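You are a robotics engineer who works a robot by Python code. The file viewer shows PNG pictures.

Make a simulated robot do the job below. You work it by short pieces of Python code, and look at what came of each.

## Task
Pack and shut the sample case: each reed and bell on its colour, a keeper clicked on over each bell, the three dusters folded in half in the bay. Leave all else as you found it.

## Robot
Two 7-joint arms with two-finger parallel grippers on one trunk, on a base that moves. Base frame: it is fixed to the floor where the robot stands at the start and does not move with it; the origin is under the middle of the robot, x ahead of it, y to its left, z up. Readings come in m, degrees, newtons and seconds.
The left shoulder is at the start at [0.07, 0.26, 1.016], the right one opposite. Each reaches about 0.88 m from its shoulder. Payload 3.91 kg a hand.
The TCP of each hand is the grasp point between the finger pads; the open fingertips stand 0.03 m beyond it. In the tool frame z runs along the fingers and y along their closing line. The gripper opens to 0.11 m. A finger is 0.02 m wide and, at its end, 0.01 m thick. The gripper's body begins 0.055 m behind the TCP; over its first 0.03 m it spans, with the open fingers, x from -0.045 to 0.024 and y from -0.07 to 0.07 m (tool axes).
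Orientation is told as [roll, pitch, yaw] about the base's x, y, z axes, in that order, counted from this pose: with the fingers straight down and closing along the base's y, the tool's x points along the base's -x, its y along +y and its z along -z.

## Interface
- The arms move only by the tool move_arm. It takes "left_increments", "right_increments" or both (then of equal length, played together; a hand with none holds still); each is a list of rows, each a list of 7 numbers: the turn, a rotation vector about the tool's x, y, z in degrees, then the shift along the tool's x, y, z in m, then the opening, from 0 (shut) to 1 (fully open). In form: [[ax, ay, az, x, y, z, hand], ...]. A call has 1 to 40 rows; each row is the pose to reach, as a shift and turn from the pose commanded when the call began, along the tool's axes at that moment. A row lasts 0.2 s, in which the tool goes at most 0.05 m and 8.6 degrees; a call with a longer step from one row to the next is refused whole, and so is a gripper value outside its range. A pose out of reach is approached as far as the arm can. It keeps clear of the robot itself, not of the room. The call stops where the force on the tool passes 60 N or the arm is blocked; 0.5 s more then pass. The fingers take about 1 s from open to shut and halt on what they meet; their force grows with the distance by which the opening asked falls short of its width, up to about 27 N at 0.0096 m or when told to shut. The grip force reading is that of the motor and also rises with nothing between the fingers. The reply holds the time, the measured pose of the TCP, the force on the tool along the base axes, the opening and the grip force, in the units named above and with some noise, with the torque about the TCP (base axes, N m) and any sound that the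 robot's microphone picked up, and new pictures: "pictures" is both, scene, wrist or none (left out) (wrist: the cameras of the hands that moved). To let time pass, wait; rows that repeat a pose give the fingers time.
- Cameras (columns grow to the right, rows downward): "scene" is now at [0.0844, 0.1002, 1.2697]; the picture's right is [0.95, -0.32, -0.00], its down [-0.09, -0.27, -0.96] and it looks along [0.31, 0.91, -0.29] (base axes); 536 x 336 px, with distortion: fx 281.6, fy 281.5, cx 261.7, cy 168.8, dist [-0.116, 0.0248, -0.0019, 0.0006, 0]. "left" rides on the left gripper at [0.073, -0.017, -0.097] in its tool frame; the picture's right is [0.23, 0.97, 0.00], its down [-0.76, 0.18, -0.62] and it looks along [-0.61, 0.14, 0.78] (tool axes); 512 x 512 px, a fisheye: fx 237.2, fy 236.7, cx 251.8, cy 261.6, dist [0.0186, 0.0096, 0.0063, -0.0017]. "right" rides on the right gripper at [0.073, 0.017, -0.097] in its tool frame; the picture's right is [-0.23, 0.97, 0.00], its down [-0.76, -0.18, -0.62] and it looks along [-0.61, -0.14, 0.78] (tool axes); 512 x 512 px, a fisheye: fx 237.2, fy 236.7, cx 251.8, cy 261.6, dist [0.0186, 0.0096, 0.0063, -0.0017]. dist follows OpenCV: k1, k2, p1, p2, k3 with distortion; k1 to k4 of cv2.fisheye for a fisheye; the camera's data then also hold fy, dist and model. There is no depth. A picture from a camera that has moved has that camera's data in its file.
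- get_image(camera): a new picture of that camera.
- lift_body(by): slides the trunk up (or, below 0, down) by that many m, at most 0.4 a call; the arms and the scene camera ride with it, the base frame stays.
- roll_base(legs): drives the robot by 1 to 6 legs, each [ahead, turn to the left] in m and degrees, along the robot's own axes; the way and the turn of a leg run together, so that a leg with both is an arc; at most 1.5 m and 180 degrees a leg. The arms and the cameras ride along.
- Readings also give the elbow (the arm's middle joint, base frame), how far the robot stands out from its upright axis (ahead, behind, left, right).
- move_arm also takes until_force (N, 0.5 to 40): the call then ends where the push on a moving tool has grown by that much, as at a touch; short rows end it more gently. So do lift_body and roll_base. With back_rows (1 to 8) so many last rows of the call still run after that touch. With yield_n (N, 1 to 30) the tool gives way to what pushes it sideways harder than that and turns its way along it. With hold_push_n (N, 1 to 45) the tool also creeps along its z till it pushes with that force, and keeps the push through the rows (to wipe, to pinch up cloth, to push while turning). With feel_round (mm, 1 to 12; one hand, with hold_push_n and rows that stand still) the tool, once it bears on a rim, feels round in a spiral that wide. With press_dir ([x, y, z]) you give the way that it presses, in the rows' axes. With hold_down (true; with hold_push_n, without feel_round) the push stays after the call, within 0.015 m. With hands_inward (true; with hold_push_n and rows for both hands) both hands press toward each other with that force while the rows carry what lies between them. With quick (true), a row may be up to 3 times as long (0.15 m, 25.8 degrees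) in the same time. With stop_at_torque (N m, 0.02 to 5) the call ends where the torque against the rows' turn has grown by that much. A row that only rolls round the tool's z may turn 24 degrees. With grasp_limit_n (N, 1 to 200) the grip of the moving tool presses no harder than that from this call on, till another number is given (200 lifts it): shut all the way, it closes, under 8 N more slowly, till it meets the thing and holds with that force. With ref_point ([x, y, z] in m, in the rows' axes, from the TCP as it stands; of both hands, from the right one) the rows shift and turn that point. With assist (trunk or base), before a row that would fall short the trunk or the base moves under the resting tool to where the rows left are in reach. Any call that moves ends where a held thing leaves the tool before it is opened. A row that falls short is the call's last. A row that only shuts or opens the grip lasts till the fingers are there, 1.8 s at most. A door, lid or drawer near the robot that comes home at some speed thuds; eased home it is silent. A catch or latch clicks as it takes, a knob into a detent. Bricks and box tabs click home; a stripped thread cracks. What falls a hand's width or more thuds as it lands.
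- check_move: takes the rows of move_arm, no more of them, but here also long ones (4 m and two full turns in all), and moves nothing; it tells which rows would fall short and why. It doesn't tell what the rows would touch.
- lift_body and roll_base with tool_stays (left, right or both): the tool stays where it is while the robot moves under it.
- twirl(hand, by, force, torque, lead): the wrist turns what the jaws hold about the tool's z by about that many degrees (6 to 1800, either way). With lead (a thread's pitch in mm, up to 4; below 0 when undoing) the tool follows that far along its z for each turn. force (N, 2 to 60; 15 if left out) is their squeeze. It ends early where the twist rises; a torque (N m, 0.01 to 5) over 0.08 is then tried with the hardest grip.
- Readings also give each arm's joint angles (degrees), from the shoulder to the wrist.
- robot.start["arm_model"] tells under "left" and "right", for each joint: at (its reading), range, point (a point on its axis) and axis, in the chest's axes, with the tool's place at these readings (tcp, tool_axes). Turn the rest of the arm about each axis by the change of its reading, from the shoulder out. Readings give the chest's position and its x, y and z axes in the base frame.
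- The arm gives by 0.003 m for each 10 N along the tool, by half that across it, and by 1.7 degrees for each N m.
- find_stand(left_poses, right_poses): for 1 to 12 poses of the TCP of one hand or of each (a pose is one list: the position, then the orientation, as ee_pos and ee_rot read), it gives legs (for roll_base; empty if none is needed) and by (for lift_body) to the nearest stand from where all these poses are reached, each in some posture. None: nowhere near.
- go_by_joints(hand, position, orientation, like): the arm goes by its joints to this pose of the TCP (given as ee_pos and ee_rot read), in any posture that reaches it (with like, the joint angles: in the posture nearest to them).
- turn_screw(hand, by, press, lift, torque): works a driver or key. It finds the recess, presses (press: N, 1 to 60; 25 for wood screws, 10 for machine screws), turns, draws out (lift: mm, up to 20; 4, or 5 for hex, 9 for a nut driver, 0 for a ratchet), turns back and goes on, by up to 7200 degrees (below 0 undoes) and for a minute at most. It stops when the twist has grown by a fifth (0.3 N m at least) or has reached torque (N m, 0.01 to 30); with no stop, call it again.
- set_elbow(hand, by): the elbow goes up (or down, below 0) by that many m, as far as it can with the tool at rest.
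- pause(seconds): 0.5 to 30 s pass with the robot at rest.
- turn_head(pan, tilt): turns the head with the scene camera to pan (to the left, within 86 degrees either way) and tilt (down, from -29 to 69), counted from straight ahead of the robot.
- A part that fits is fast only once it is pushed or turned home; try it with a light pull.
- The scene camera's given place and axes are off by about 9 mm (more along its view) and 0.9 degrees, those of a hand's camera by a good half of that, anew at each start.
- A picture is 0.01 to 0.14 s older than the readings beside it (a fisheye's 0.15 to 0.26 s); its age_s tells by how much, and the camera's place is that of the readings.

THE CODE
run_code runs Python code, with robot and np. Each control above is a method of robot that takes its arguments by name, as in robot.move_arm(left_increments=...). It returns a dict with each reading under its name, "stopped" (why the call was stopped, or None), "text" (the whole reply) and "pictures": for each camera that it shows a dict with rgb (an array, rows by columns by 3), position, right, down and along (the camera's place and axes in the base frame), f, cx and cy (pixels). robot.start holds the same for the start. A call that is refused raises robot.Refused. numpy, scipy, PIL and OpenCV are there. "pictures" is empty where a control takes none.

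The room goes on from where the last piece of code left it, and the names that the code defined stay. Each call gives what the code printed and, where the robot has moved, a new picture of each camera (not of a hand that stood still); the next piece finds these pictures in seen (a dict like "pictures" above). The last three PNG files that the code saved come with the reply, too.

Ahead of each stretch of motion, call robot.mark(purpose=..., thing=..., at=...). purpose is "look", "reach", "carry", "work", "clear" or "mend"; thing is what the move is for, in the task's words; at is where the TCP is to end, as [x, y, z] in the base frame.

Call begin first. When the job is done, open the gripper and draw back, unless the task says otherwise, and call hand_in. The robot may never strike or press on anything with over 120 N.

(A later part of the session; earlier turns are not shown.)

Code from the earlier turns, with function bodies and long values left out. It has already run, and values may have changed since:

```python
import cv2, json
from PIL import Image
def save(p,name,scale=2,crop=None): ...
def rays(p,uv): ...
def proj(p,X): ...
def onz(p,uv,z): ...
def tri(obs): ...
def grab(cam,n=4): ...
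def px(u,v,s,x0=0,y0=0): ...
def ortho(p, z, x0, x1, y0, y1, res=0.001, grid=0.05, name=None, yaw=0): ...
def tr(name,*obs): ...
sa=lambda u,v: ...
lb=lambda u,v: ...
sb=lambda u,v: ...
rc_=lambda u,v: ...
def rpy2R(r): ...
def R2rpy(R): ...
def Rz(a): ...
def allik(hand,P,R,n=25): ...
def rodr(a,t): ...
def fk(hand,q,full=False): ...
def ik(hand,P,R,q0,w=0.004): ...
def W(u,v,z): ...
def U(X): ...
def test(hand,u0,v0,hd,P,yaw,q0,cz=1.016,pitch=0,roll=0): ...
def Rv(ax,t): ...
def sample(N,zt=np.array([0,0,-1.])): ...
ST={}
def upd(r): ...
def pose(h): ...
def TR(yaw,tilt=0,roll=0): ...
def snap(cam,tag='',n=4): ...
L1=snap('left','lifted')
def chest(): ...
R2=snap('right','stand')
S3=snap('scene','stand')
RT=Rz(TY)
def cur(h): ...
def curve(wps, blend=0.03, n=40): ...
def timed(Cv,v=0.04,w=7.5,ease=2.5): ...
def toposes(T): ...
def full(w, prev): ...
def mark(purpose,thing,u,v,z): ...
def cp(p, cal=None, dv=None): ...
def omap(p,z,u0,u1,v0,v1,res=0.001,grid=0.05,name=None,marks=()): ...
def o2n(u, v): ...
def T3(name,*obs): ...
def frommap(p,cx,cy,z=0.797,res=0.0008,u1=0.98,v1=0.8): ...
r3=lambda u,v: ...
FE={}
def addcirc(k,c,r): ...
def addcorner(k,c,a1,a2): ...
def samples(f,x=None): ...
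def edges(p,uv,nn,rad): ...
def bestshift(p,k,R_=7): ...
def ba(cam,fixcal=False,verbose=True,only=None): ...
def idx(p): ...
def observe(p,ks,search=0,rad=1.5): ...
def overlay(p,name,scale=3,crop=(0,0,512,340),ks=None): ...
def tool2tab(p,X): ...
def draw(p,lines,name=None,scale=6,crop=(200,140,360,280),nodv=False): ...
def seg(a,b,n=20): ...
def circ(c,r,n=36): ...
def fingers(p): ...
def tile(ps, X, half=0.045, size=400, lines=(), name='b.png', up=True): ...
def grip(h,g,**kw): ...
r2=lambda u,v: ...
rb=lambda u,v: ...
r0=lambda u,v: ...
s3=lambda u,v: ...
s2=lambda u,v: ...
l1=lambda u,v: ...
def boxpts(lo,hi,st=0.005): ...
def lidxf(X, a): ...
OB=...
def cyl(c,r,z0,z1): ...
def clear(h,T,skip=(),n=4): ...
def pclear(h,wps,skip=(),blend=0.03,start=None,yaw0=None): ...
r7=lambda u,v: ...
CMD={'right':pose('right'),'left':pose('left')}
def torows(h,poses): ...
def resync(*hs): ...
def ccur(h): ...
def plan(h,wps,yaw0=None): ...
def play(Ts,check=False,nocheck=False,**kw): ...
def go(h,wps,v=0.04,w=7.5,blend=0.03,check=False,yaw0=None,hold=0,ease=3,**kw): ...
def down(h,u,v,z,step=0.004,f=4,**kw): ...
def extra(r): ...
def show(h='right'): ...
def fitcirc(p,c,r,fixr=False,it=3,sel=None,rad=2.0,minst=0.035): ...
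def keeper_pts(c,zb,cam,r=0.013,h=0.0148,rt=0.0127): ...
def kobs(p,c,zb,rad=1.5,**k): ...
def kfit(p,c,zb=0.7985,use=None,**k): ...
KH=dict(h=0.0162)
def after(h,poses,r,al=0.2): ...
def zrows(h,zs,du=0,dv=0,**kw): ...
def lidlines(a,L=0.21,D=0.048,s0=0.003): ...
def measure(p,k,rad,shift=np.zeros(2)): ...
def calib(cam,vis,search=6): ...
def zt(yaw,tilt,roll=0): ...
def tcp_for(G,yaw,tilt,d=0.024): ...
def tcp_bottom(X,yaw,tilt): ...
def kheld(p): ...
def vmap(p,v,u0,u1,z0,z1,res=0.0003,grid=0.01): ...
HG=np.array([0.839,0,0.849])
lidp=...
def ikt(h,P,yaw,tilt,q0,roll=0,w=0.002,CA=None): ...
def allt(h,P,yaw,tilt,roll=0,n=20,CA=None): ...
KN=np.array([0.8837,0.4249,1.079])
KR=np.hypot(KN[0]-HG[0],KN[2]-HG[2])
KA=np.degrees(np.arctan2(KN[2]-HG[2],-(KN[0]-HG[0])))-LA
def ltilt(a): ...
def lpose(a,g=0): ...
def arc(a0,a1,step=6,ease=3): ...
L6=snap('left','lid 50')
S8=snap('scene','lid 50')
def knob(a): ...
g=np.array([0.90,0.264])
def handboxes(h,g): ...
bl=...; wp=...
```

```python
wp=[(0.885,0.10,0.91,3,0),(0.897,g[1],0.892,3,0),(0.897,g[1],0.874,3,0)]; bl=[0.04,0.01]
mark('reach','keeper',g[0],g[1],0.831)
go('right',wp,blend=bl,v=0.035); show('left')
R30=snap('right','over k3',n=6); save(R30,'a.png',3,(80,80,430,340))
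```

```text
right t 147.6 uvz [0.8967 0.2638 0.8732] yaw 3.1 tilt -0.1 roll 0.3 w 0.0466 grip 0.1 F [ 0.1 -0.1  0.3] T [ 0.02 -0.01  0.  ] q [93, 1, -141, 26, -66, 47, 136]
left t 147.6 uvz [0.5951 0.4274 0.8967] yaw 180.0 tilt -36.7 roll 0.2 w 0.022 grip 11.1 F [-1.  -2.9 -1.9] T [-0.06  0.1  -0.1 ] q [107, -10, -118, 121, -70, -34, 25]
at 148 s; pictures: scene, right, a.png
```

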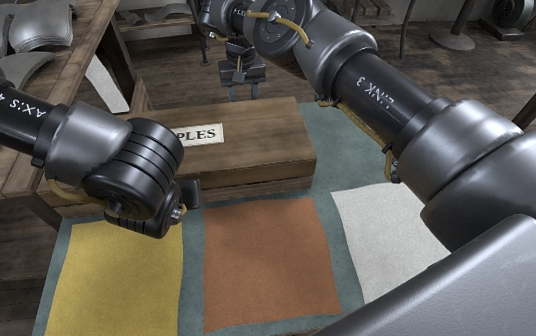

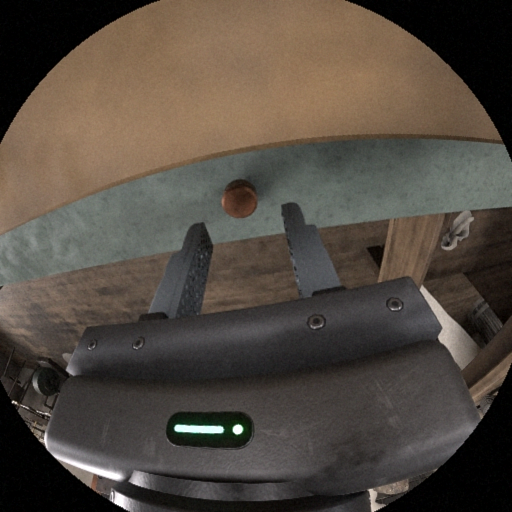

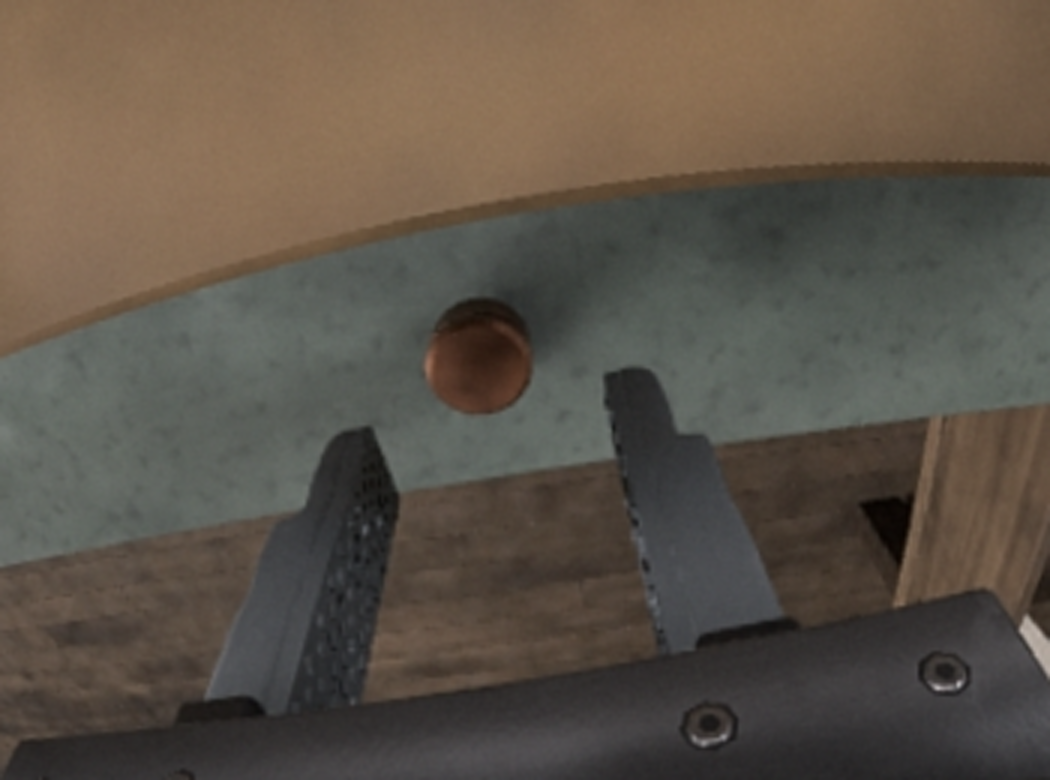

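```python
g0=onz(cp(R30),[px(479,357,3,80,80)],0.8065)[0]; o=kfit(R30,g0,**KH); print(g0,o); g=o[0]
OB['k3']=cyl(g,.013,.8,.815)
pclear('right',[(g[0],g[1],0.831)])
go('right',[(g[0],g[1],0.831,3,0)],v=0.02,check=True)
print(ikt('right',[g[0],g[1],0.831],3,0,ST['right_joint angles']), ST['chest position'])
```

```text
[0.8948 0.2603 0.8065] (array([0.8946, 0.2605]), 38, 0.24)
   clr (0.0091, 'k3', 'f2', [0.895, 0.262, 0.848])
   clr (0.0137, 'lid', 'cam', [0.895, 0.26, 0.831])
   clr (0.0283, 'dg', 'cam', [0.895, 0.26, 0.831])
   clr (0.0455, 'walls', 'F1', [0.895, 0.26, 0.831])
CHECK 6 every row is in reach
(array([  90.1938,    2.1049, -141.6498,   27.6326,  -59.8426,   44.0893,  140.2823]), np.float64(0.00010420439629077838), np.float64(5.350216079780836), array([ 0.4488, -0.255 , -0.023 ])) [0.0116, 0.3528, 1.162]
at 148 s; pictures: scene
```

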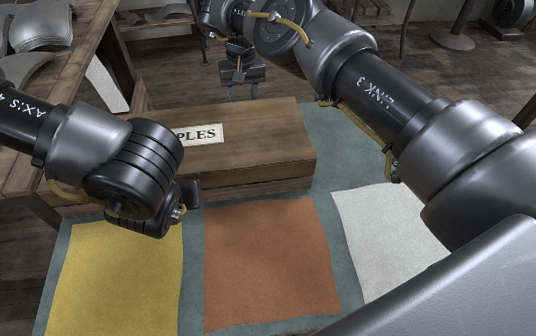

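```python
go('right',[(g[0],g[1],0.831,3,0)],v=0.02)
R31=snap('right','at k3'); o=kfit(R31,g,**KH); print(o)
assert np.linalg.norm(o[0]-cur('right')[:2])<0.003 and cur('right')[2]<0.833
del OB['k3']
grip('right',0)
assert 0.022<ST['right_width']<0.028
R32=snap('right','k3 gripped'); o=kfit(R32,g,**KH); print(o)
P,R=pose('right'); KB=(RT.T@R).T@(np.r_[o[0],0.7985]-U(P)); print('keeper bottom in tool',KB)
wp=[(g[0]-0.003,g[1],0.885,3,0),(0.875,0.08,0.905,5,0),(0.775,0.03,0.945,10,0)]; bl=[0.025,0.05]
pclear('right',wp,blend=bl)
mark('carry','keeper',0.775,0.03,0.945)
go('right',wp,blend=bl,v=0.035); show('left')
```

```text
right t 149.1 uvz [0.895  0.2599 0.8303] yaw 3.1 tilt -0.1 roll 0.3 w 0.0466 grip 0.1 F [0.  0.1 0.1] T [-0.   -0.01  0.  ] q [89, 1, -141, 24, -62, 45, 137]
(array([0.8943, 0.2603]), 18, 0.1)
right t 149.9 uvz [0.8949 0.2592 0.8307] yaw 3.1 tilt -0.1 roll 0.4 w 0.0251 grip 27.3 F [-0.5  0.1  0.2] T [ 0.03 -0.04 -0.01] q [89, 1, -140, 24, -62, 45, 137]
(array([0.895, 0.26 ]), 15, 0.09)
keeper bottom in tool [-0.0002  0.0006  0.0322]
   clr (0.0155, 'lid', 'cam', [0.895, 0.26, 0.833])
   clr (0.0301, 'dg', 'cam', [0.895, 0.26, 0.833])
   clr (0.0369, 'walls', 'f1', [0.88, 0.133, 0.899])
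   clr (0.0527, 'dk', 'cam', [0.895, 0.26, 0.833])
right t 153.1 uvz [0.7746 0.0291 0.9449] yaw 9.8 tilt -0.2 roll 0.4 w 0.0249 grip 27.3 F [-0.  -0.1 -0.4] T [ 0.01 -0.    0.  ] q [114, 51, -122, 92, -77, 15, 134]
left t 153.1 uvz [0.5952 0.4274 0.8967] yaw 180.0 tilt -36.7 roll 0.1 w 0.022 grip 11.2 F [-1.4 -2.6 -2.9] T [-0.04  0.14 -0.05] q [107, -9, -118, 121, -70, -34, 25]
at 153 s; pictures: scene, right
```

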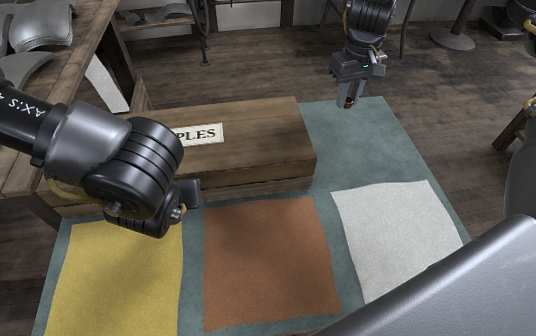

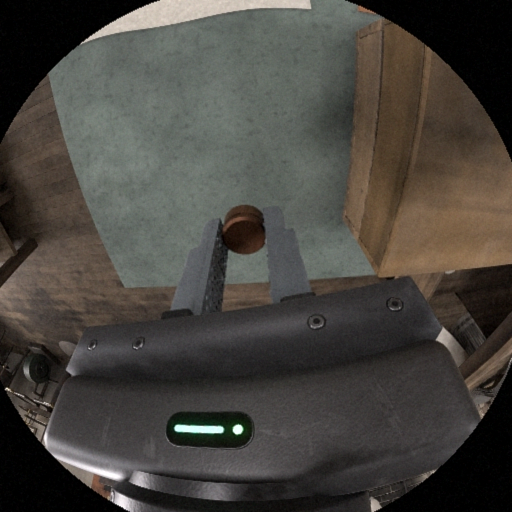

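```python
mark('work','lid',*lpose(95.5)[:3])
r=play({'left':arc(3,95.5,step=5.5,ease=3.5)})
L8=snap('left','lid open again')
OB['lid']=lidxf(lidp,96)
a=omap(R2,0.8003,0.33,0.64,0.42,0.72,res=0.0005,grid=0.02); b=omap(L1,0.8003,0.33,0.64,0.42,0.72,res=0.0005,grid=0.02)
Image.fromarray(np.concatenate([a,b],1)).save('a.png')
```

```text
left t 157.6 uvz [0.8667 0.4254 1.0937] yaw 179.7 tilt -48.1 roll -0.2 w 0.022 grip 10.4 F [0.9 0.7 2.4] T [ 0.01  0.05 -0.03] q [114, -11, -113, 60, -52, -8, -29]
at 158 s; pictures: scene, left, a.png
```

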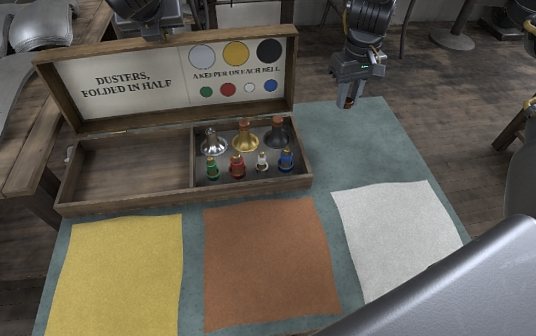

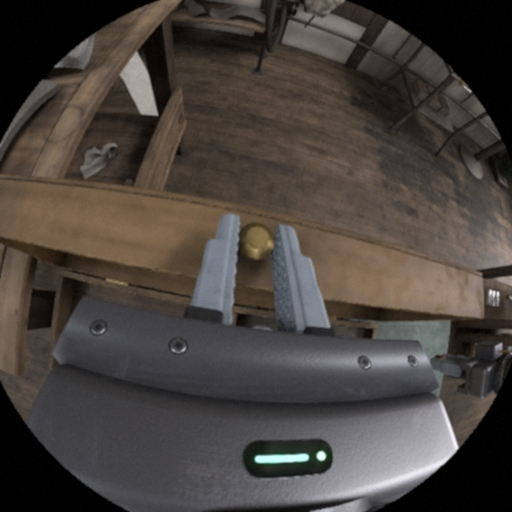

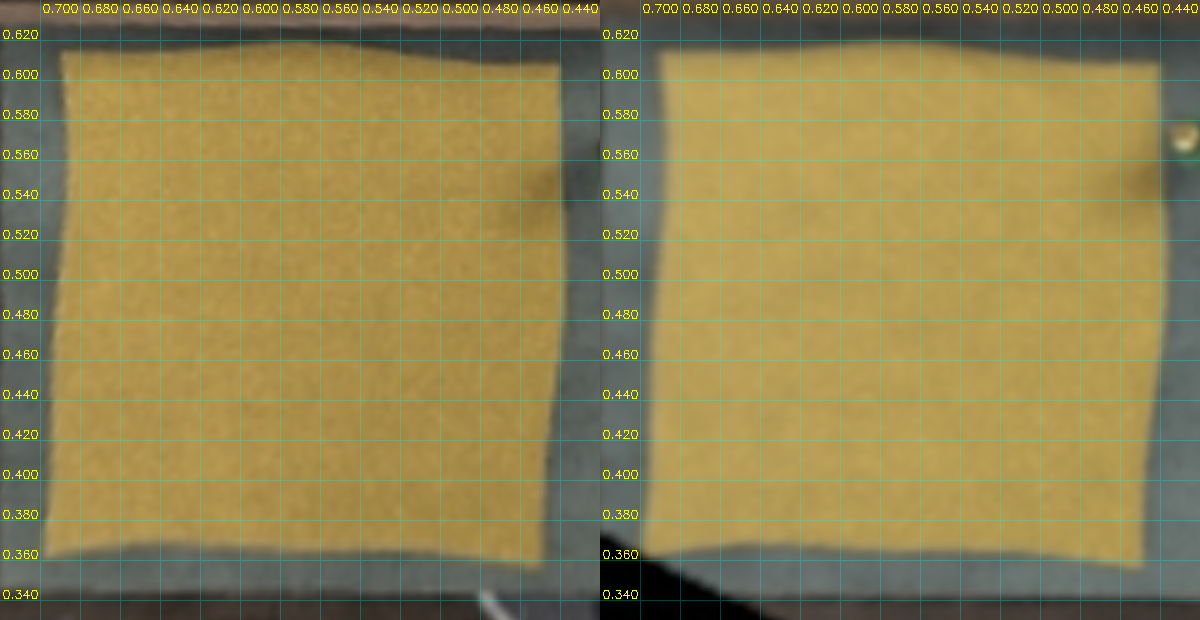

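```python
x=ccur('left'); z_=zt(180,-48)
mark('clear','lid knob',*(x[:3]-0.06*z_))
grip('left',0.42,grasp_limit_n=200)
wp=[(*(x[:3]-0.06*z_),180,-48,0),(0.62,0.56,1.08,215,-20,0),(0.49,0.672,0.93,271,0,0)]
pclear('left',wp,blend=[0.03,0.08],yaw0=180)
mark('reach','yellow duster',0.49,0.672,0.93)
go('left',wp,blend=[0.03,0.08],yaw0=180)
s=FE['ds']['x']+[0.0005,0,0,0]
Th=tcp_bottom([s[0],s[1],0.8925],20,0)
wp2=[(0.765,0.16,0.948,12,0),(Th[0],Th[1],0.948,20,0),(*Th,20,0)]; bl=[0.04,0.012]
pclear('right',wp2,blend=bl)
mark('carry','keeper',Th[0],Th[1],0.907)
go('right',wp2,v=0.035,blend=bl)
R33=snap('right','k3 over post',n=6)
X,o=kheld(R33); print('pred',X,'seen',o)
for k in('dg','dk','ds'): print(k,FE[k]['x'],fitcirc(R33,FE[k]['x'][:3],FE[k]['x'][3],fixr=True,rad=1.5))
tile([R33],[*s[:2],0.88],half=0.045,size=800,lines=[circ(s[:3],s[3]),keeper_pts(o[0],X[2],cp(R33)['position'],**KH)[0],circ([*s[:2],0.873],0.008)]);
print(ccur('right'))
```

```text
left t 158.5 uvz [0.8664 0.4248 1.0926] yaw 179.6 tilt -48.1 roll -0.2 w 0.046 grip 0.1 F [0.4 0.4 0.3] T [-0.03  0.06 -0.04] q [114, -11, -113, 61, -52, -8, -29]
   clr (0.0111, 'lid', 'f2', [0.865, 0.425, 1.094])
   clr (0.1123, 'walls', 'f1', [0.511, 0.654, 0.954])
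   clr (0.2083, 'ds', 'f1', [0.865, 0.425, 1.094])
   clr (0.2141, 'green', 'f1', [0.7, 0.507, 1.101])
left t 162.7 uvz [0.4903 0.6724 0.9302] yaw -89.1 tilt -0.5 roll -0.0 w 0.046 grip 0.0 F [0.4 0.1 0.1] T [-0.01  0.04  0.  ] q [116, 35, -120, 129, -67, 7, 75]
   clr (0.0097, 'ds', 'f2', [0.778, 0.355, 0.925])
   clr (0.0152, 'lid', 'body2', [0.778, 0.355, 0.925])
   clr (0.0269, 'dk', 'f1', [0.767, 0.173, 0.948])
   clr (0.027, 'dg', 'f2', [0.775, 0.299, 0.948])
right t 165.7 uvz [0.7781 0.3563 0.9239] yaw 20.1 tilt -0.0 roll 0.1 w 0.0249 grip 27.3 F [-0.1 -0.3 -0.3] T [ 0.05 -0.01  0.  ] q [106, 8, -119, 71, -69, 23, 149]
pred [0.778  0.357  0.8917] seen (array([0.7784, 0.3564]), 35, 0.2)
dg [0.7774 0.2762 0.8237 0.0337] (array([0.7787, 0.2764, 0.8237]), np.float64(0.0336861661739789), 45, 0.16568891001711258)
dk [0.7772 0.1963 0.8221 0.0344] (array([0.7781, 0.1963, 0.8221]), np.float64(0.03442862847516114), 36, 0.09693804247444043)
ds [0.7779 0.3559 0.8238 0.0337] (array([0.7793, 0.3567, 0.8238]), np.float64(0.033697184457885075), 38, 0.3150827631275541)
[ 0.7784  0.3555  0.9245 20.02    0.      0.2236  0.    ]
at 166 s; pictures: scene, right, left, b.png
```

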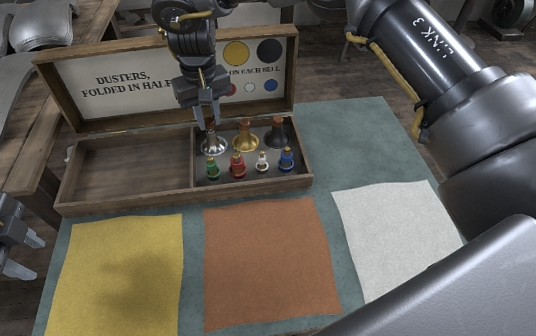

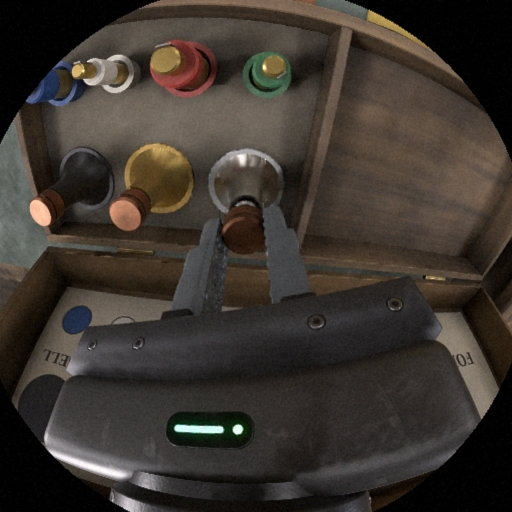

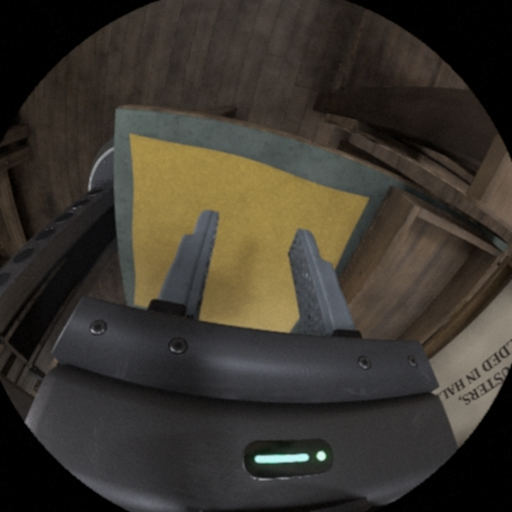

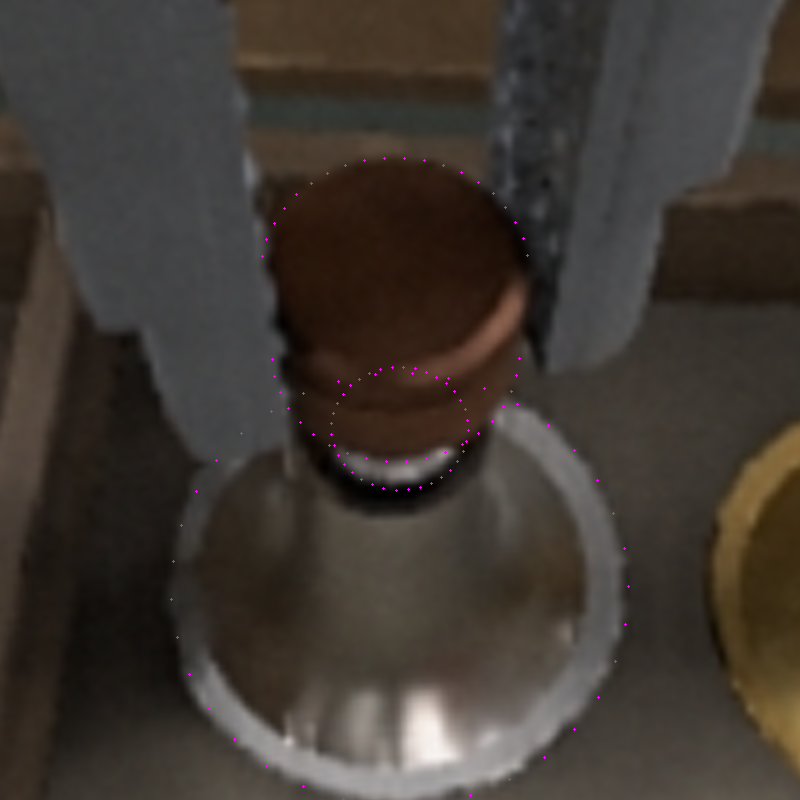

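```python
c=ccur('right'); mark('work','keeper',c[0],c[1],0.9067)
r=down('right',c[0]+0.0005,c[1]+0.0002,0.8985,step=0.0022,f=22)
if 'snap' in r['text']:
    z=cur('right')[2]; r=zrows('right',[z-0.004,z-0.0007,z+0.0013,z+0.0023,z+0.0023,z+0.0023])
```

```text
>> heard: snap
right t 168.6 uvz [0.7787 0.3557 0.9059] yaw 20.0 tilt 0.3 roll 0.0 w 0.0249 grip 27.0 F [-0.2 -1.4 17. ] T [-0.05  0.05 -0.03] q [103, 8, -119, 70, -69, 21, 148]
right t 169.9 uvz [0.7788 0.3557 0.9059] yaw 20.1 tilt 0.1 roll 0.0 w 0.0249 grip 26.8 F [-1.8 -0.4 -5. ] T [ 0.   -0.07 -0.03] q [104, 8, -119, 71, -69, 21, 148]
at 170 s; pictures: scene, right
```

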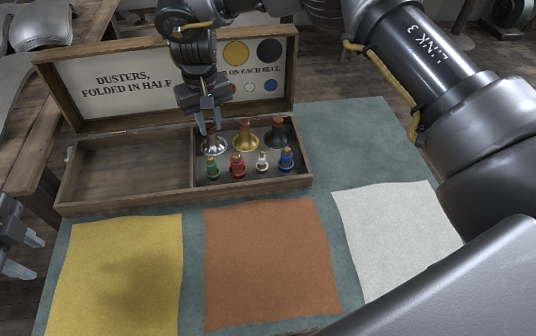

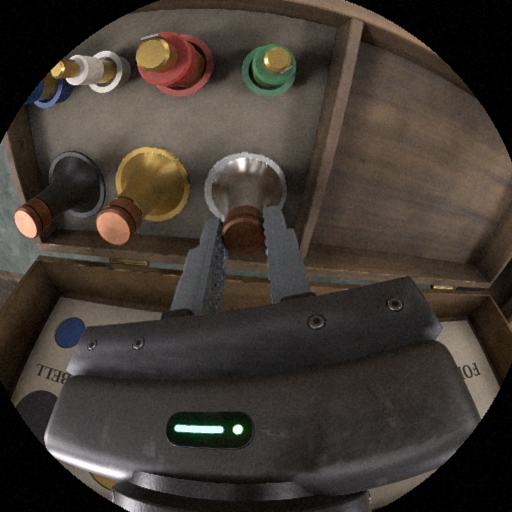

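```python
c=ccur('right'); mark('clear','keeper',c[0],c[1],0.94)
grip('right',0.42)
OB['ds']=np.r_[OB['ds'],cyl(FE['ds']['x'],.013,.874,.891)]
def two(u,v,zt_,phi=0,lean=0,sep=0.214,g=0):
    # u,v,zt_: middle of the two fingertips
    d=np.array([-np.sin(np.radians(phi)),np.cos(np.radians(phi)),0])*sep/2; m=np.array([u,v,zt_])
    return np.r_[m+d-0.03*zt(270+phi,0,lean),270+phi,0,lean,g, m-d-0.03*zt(90+phi,0,-lean),90+phi,0,-lean,g]
def cur2():
    l=ccur('left'); r_=ccur('right'); l[3]+=360*np.round((270-l[3])/360); r_[3]+=360*np.round((90-r_[3])/360); return np.r_[l,r_]
def go2(wps,v=0.035,w=7,blend=0.03,ease=3,check=False,hold=0,**kw):
    T=timed(curve([cur2()]+list(wps),blend),v,w,ease)
    if hold: T=np.r_[T,np.repeat(T[-1:],hold,0)]
    return play({'left':T[:,:7],'right':T[:,7:]},check,**kw)
def check2(wps):
    T=np.array(wps); a={'left_increments':torows('left',toposes(T[:,:7])),'right_increments':torows('right',toposes(T[:,7:]))}
    print(robot.check_move(**a)['text'])
def margins(wps,CA=None,ql=None,qr=None):
    ql=ST['left_joint angles'] if ql is None else ql; qr=[110,5,-112,100,-62,10,120] if qr is None else qr
    for x in wps:
        ql,el,ml,_=ikt('left',x[:3],x[3],x[4],ql,x[5],CA=CA); qr,er,mr,_=ikt('right',x[7:10],x[10],x[11],qr,x[12],CA=CA)
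        print(x[:3].round(3),'L',ql.round(0),round(el,3),round(ml),'R',qr.round(0),round(er,3),round(mr))
seq=[two(0.487,0.565,0.80,-1.6),two(0.50,0.565,0.96,-1),two(0.65,0.557,0.975,0,15),two(0.80,0.557,0.96,0,22),two(0.80,0.557,0.915,0,22),two(0.74,0.557,0.885,0,22),two(0.692,0.557,0.82,0,22)]
margins(seq)
for h,s_ in(('left',slice(0,7)),('right',slice(7,14))):
    for c_ in clear(h,timed(curve([x[s_] for x in seq],0.02),0.01,3)): print(h,c_)
c=ccur('right')
wp=[(c[0],c[1],0.947,20),(0.64,0.42,0.955,55),(0.484,0.458,0.93,88.4)]
pclear('right',wp,blend=[0.015,0.05])
mark('reach','yellow duster',0.484,0.458,0.83)
go('right',wp,blend=[0.015,0.05])
check2(seq)
R34=snap('right','over yellow'); L9=snap('left','over yellow')
Image.fromarray(np.concatenate([omap(p,0.8003,0.33,0.64,0.42,0.72,res=0.0005,grid=0.02,marks=[(0.49,0.672),(0.484,0.458)]) for p in(L9,R34)],1)).save('a.png')
```

```text
right t 170.9 uvz [0.7793 0.356  0.906 ] yaw 20.0 tilt 0.1 roll -0.1 w 0.046 grip 0.1 F [-0.1 -0.2  0.1] T [ 0.03 -0.01  0.  ] q [104, 8, -119, 71, -69, 21, 148]
[0.49  0.672 0.83 ] L [ 100.   35. -121.  123.  -64.   -7.   68.] 0.0 20 R [  98.  -12. -113.  108.  -65.   -0.  135.] 0.0 11
[0.502 0.672 0.99 ] L [ 125.   35. -121.  127.  -66.   17.   72.] 0.0 17 R [ 121.   -7. -105.  112.  -60.   22.  137.] 0.0 16
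[0.642 0.664 1.004] L [ 119.   28. -117.  106.  -63.    8.   62.] 0.0 21 R [ 123.   -5. -116.  100.  -64.   15.  118.] 0.0 18
[0.789 0.664 0.988] L [ 107.   16. -112.   69.  -62.    8.   41.] 0.0 22 R [ 113.   -4. -120.   72.  -67.    9.   92.] 0.0 17
[0.789 0.664 0.943] L [ 102.   16. -110.   69.  -61.    3.   40.] 0.0 23 R [ 107.   -4. -119.   71.  -67.    4.   91.] 0.0 17
[0.729 0.664 0.913] L [ 101.   24. -110.   88.  -60.   -6.   48.] 0.0 24 R [ 107.   -4. -119.   85.  -67.   -2.  104.] 0.0 17
[0.681 0.664 0.848] L [  92.   29. -107.   97.  -60.  -17.   50.] 0.0 24 R [ 100.   -6. -119.   91.  -68.  -11.  112.] 0.0 16
left (0.0205, 'walls', 'F2', [0.681, 0.664, 0.848])
left (0.0271, 'lid', 'body', [0.789, 0.664, 0.967])
left (0.2476, 'green', 'body', [0.681, 0.664, 0.848])
left (0.2578, 'ds', 'body', [0.682, 0.664, 0.849])
right (0.0205, 'walls', 'F1', [0.681, 0.45, 0.848])
right (0.0274, 'lid', 'body', [0.789, 0.45, 0.965])
right (0.0489, 'green', 'cam', [0.681, 0.45, 0.848])
right (0.0597, 'red', 'cam', [0.681, 0.45, 0.848])
   clr (0.0097, 'ds', 'f1', [0.779, 0.356, 0.916])
   clr (0.0148, 'lid', 'body2', [0.779, 0.356, 0.925])
   clr (0.0296, 'dg', 'F2', [0.779, 0.356, 0.91])
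   clr (0.0323, 'walls', 'f1', [0.779, 0.356, 0.91])
right t 173.9 uvz [0.4843 0.4585 0.9293] yaw 88.4 tilt 0.1 roll 0.2 w 0.046 grip 0.0 F [ 0.  -0.4  0. ] T [ 0.07 -0.01  0.  ] q [111, -9, -105, 113, -65, 12, 139]
every row is in reach
at 174 s; pictures: scene, right, a.png
```

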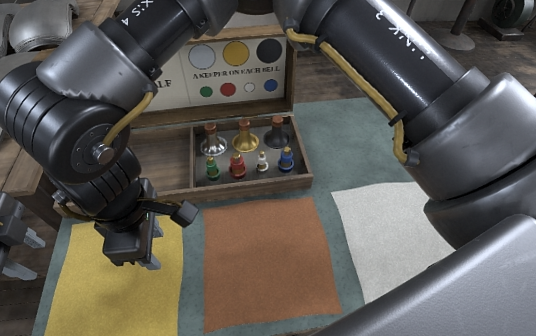

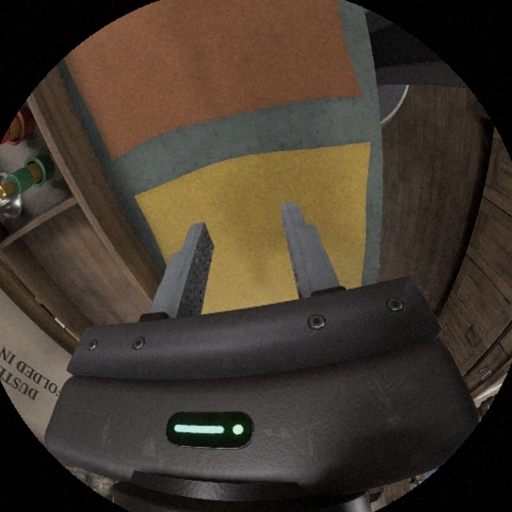

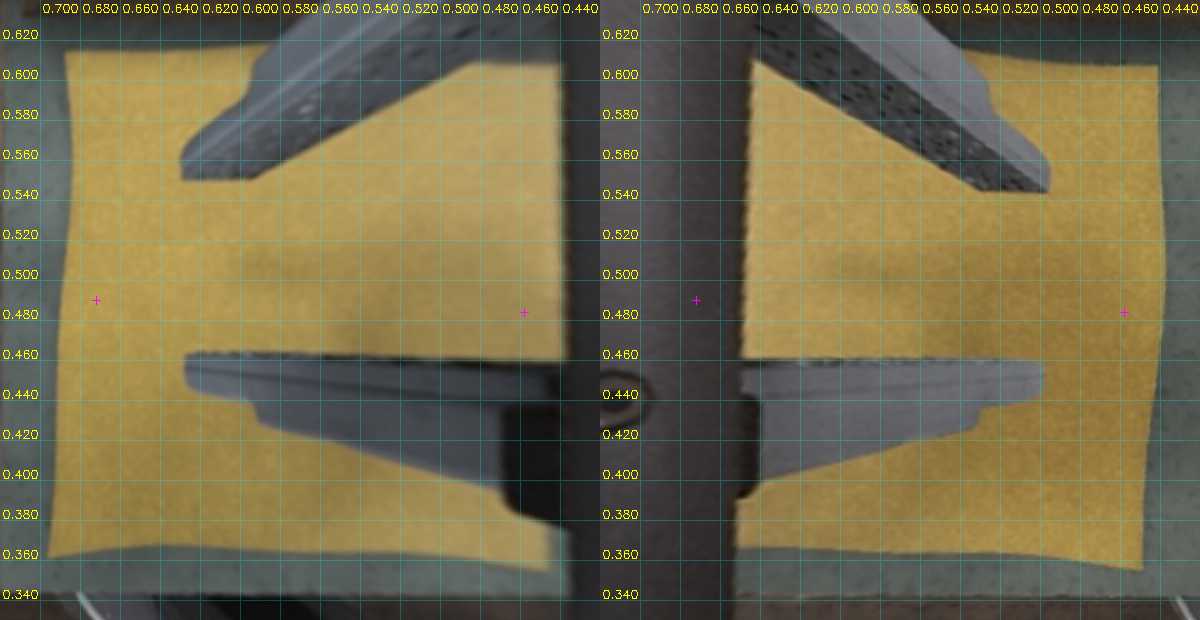

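```python
mark('reach','yellow duster',0.484,0.458,0.83)
x=two(0.487,0.5645,0.803,-1.6,sep=0.213,g=0.37)
go2([x],v=0.03)
def pinch(g0,f=6):
    rows=[[0,0,0,0,0,0,g0]]*4+[[0,0,0,0,0,0,float(a)] for a in np.linspace(g0,0,5)[1:]]+[[0,0,0,0,0,0,0]]*3
    r=upd(robot.move_arm(left_increments=rows,right_increments=rows,hold_push_n=f)); extra(r); show('left'); show('right')
    ST['left_cmdg']=ST['right_cmdg']=0
    for h in('left','right'):
        P,R=pose(h); F=np.array(ST[h+'_contact_force']); CMD[h]=(P-np.array([0,0,0.0003*F[2]]),CMD[h][1])
    return r
mark('work','yellow duster',0.484,0.458,0.829)
r=pinch(0.37)
R35=snap('right','pinch y'); L10=snap('left','pinch y')
Image.fromarray(np.concatenate([cv2.resize(p['rgb'][80:340,120:400],None,fx=2.6,fy=2.6,interpolation=cv2.INTER_CUBIC) for p in(L10,R35)],1)).save('a.png')
```

```text
left t 175.9 uvz [0.4894 0.6716 0.8326] yaw -91.4 tilt 0.1 roll 0.1 w 0.0398 grip 0.1 F [0.4 0.1 0. ] T [-0.01  0.05  0.01] q [102, 34, -124, 124, -62, -6, 68]
right t 175.9 uvz [0.484  0.4581 0.8322] yaw 88.4 tilt -0.2 roll -0.1 w 0.0398 grip 0.0 F [-0.1 -0.3  0.1] T [ 0.04 -0.03  0.  ] q [100, -12, -115, 109, -62, 1, 136]
left t 183.9 uvz [0.4903 0.6711 0.8318] yaw -91.4 tilt -0.0 roll 0.1 w 0.0026 grip 12.5 F [-0.3 -1.7  6.7] T [-0.04  0.06  0.01] q [102, 34, -124, 123, -62, -6, 68]
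right t 183.9 uvz [0.4831 0.4585 0.8312] yaw 88.3 tilt -0.0 roll -0.1 w 0.0029 grip 10.5 F [-1.1  0.2  4.8] T [0.04 0.03 0.  ] q [99, -12, -115, 108, -62, 1, 136]
at 184 s; pictures: scene, right, left, a.png
```

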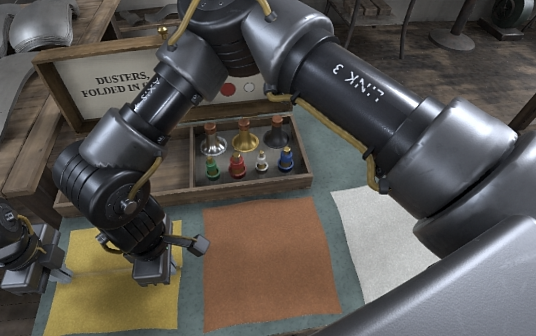

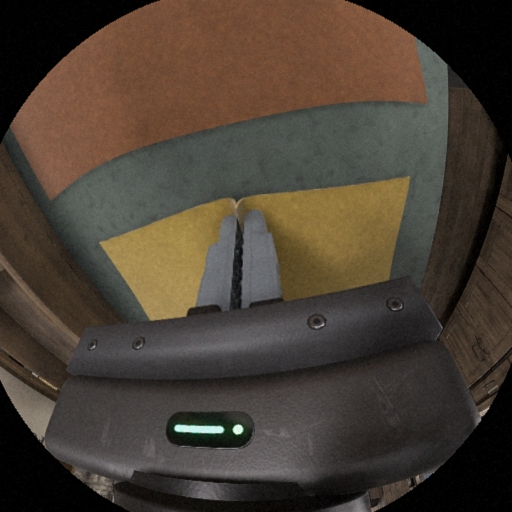

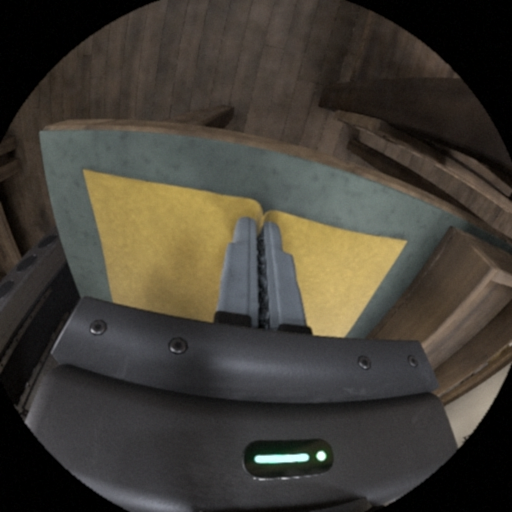

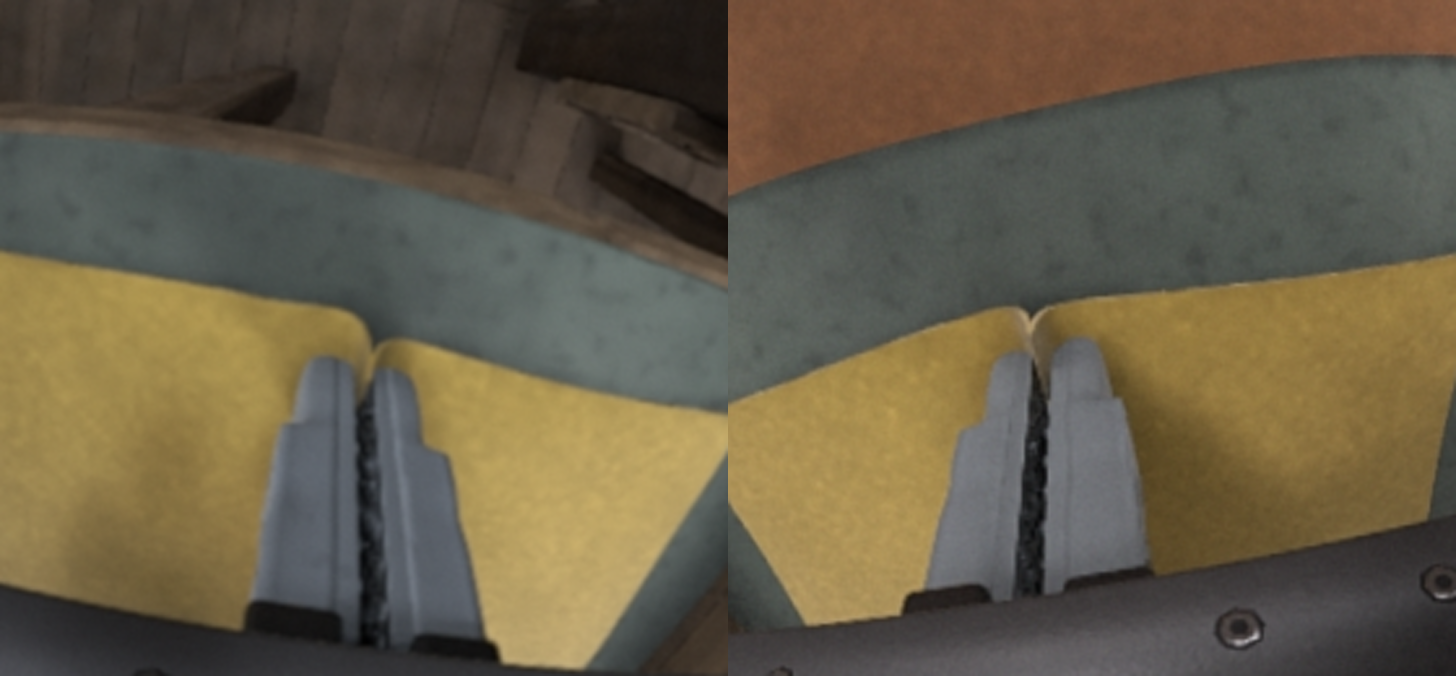

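```python
mark('carry','yellow duster',0.68,0.45,0.85)
go2([two(0.487,0.5645,0.94,-1.6,0,0.2125),two(0.54,0.561,0.975,-0.8,6,0.2125)],v=0.028,blend=0.03)
R36=snap('right','lift y'); L11=snap('left','lift y'); S9=snap('scene','lift y')
Image.fromarray(np.concatenate([cv2.resize(p['rgb'][60:340,120:400],None,fx=2.6,fy=2.6,interpolation=cv2.INTER_CUBIC) for p in(L11,R36)],1)).save('a.png'); save(S9,'b.png',3,(0,60,330,336))
```

```text
left t 186.6 uvz [0.5383 0.6678 1.0041] yaw -90.8 tilt 0.1 roll 6.0 w 0.0026 grip 12.2 F [ 0.2 -0.8 -0.2] T [-0.06  0.04  0.  ] q [123, 34, -116, 123, -68, 14, 70]
right t 186.6 uvz [0.5359 0.4543 1.0039] yaw 89.0 tilt 0.3 roll -6.1 w 0.0026 grip 10.0 F [-0.1  0.8 -0.1] T [ 0.04 -0.02  0.01] q [120, -5, -102, 110, -70, 18, 132]
at 188 s; pictures: scene, right, left, a.png, b.png
```

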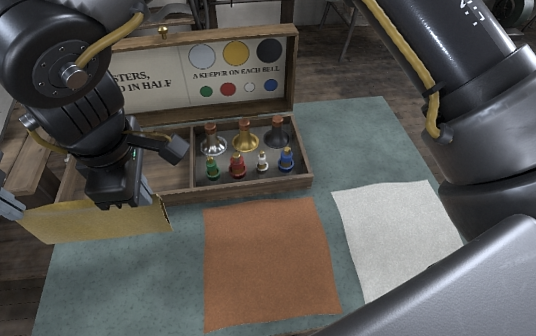

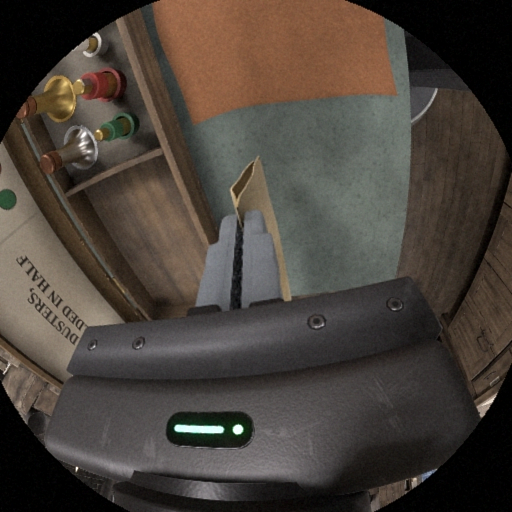

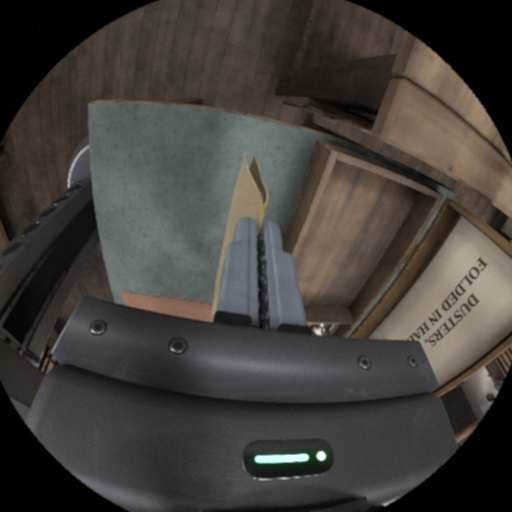

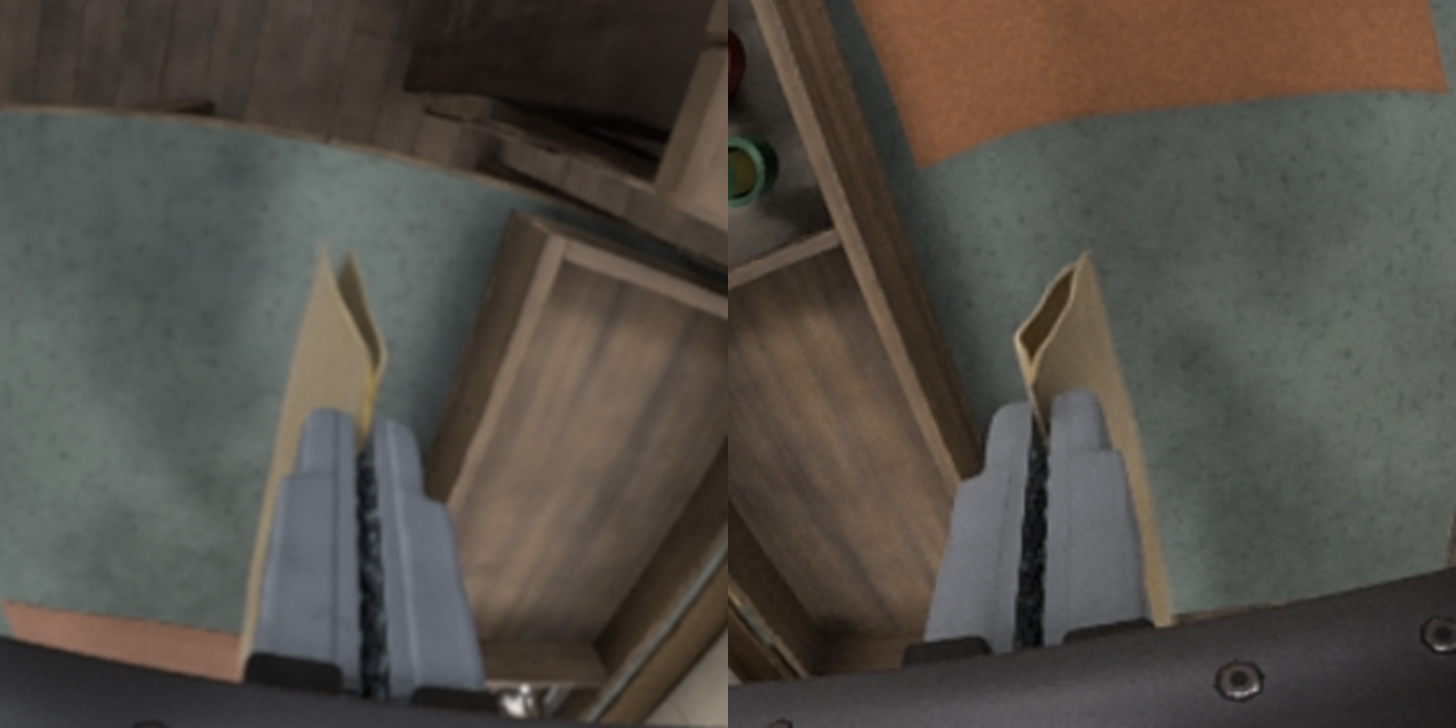

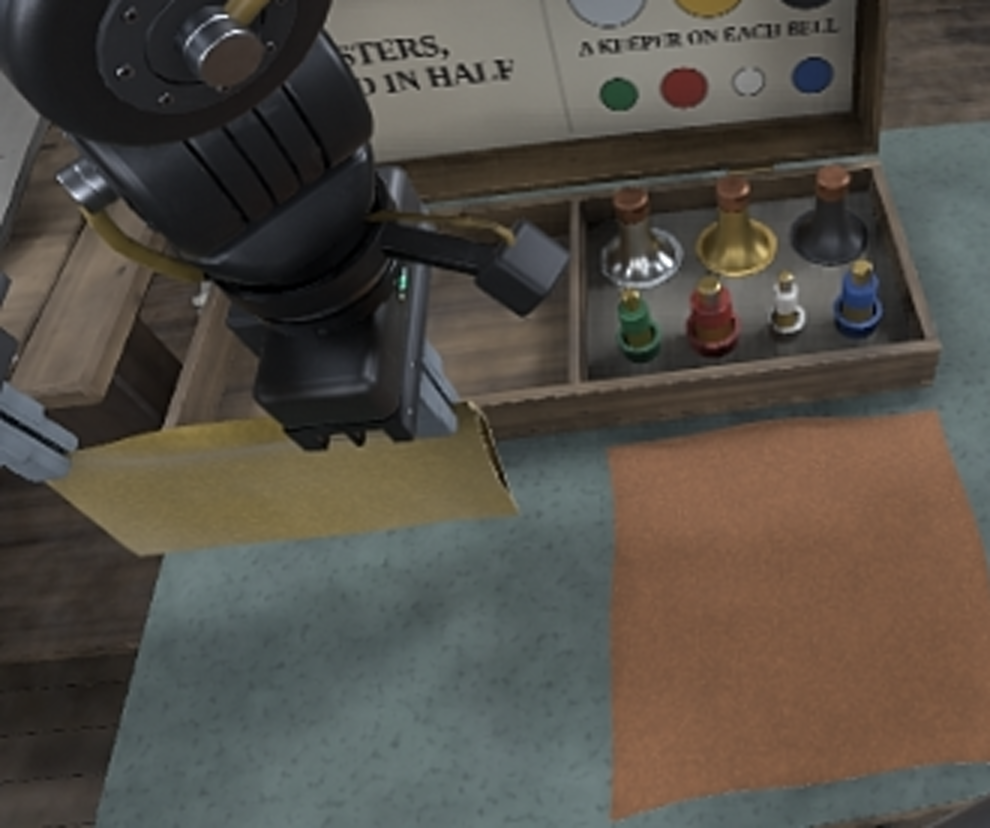

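```python
T3('right bottom',(S9,px(517,515,3,0,60)),(R36,px(1087-728,252,2.6,120,60)))
T3('left bottom',(S9,px(137,555,3,0,60)),(L11,px(326,250,2.6,120,60)))
print(two(0.54,0.561,0.975,-0.8,6,0.2125))
ims=[omap(p,0.8065,0.62,0.85,0.39,0.72,res=0.0007,grid=0.02) for p in(S3,R2,R36,L11,R33,L1)]
Image.fromarray(np.r_[np.concatenate(ims[:3],1),np.concatenate(ims[3:],1)]).save('a.png')
```

```text
right bottom [0.538  0.4438 0.8548] [[np.float64(-0.0), np.float64(0.0)], [np.float64(-0.0), np.float64(-0.0)]]
left bottom [0.5376 0.6863 0.8667] [[np.float64(0.5), np.float64(-1.2)], [np.float64(-2.0), np.float64(-1.3)]]
[  0.5383   0.6673   1.0048 269.2      0.       6.       0.       0.5354   0.4548   1.0048  89.2      0.      -6.       0.    ]
at 188 s; pictures: a.png
```

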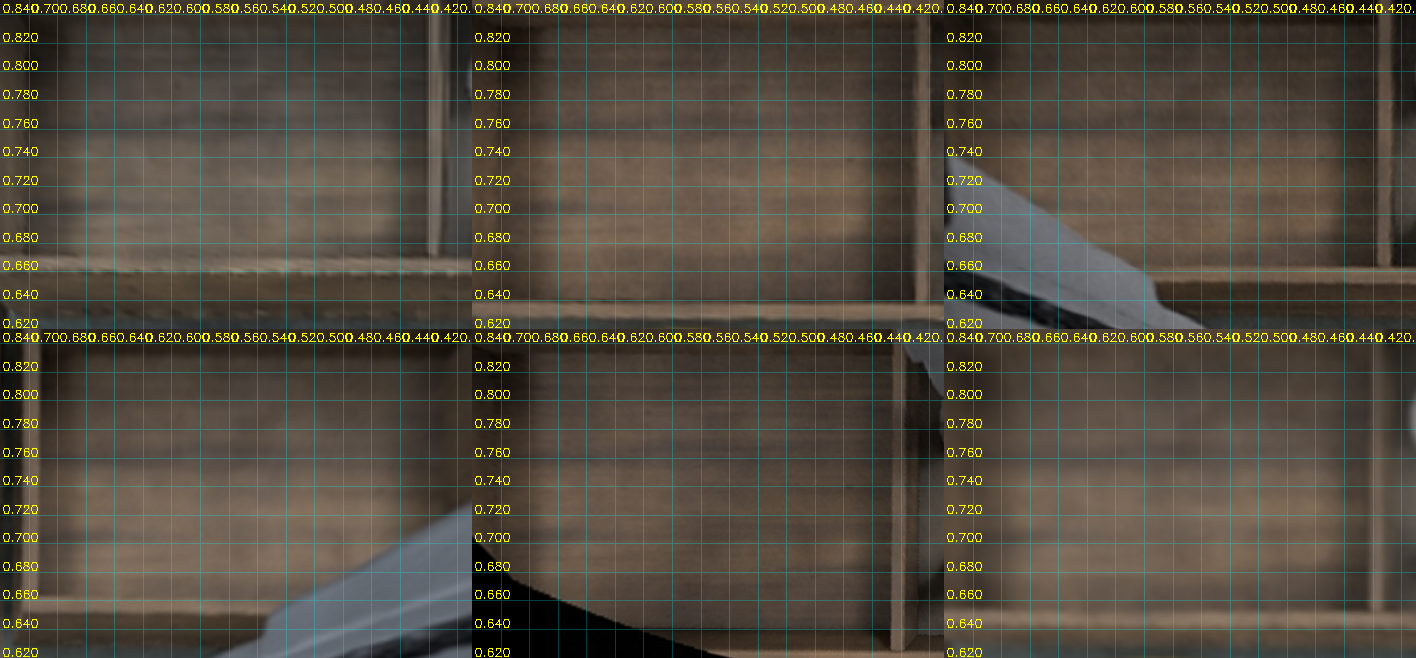

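```python
VB=0.555
wps=[two(0.70,VB,0.975,0,18,0.2125),two(0.80,VB,0.96,0,25,0.2125),two(0.807,VB,0.93,0,25,0.2125)]
go2(wps,v=0.026,blend=[0.04,0.02],ease=4)
R37=snap('right','y over bay'); L12=snap('left','y over bay')
Image.fromarray(np.concatenate([cv2.resize(p['rgb'][60:340,120:400],None,fx=2.6,fy=2.6,interpolation=cv2.INTER_CUBIC) for p in(L12,R37)],1)).save('a.png')
```

```text
left t 191.2 uvz [0.7941 0.6614 0.9565] yaw -89.8 tilt 0.1 roll 25.1 w 0.0026 grip 12.5 F [ 0.5 -0.2  0.1] T [-0.03  0.09 -0.01] q [107, 16, -119, 73, -53, 5, 46]
right t 191.2 uvz [0.7952 0.4488 0.9564] yaw 89.9 tilt -0.2 roll -24.8 w 0.0026 grip 10.0 F [0.  0.5 0.3] T [-0.03  0.02  0.03] q [112, -5, -125, 74, -62, 6, 95]
at 192 s; pictures: scene, right, left, a.png
```

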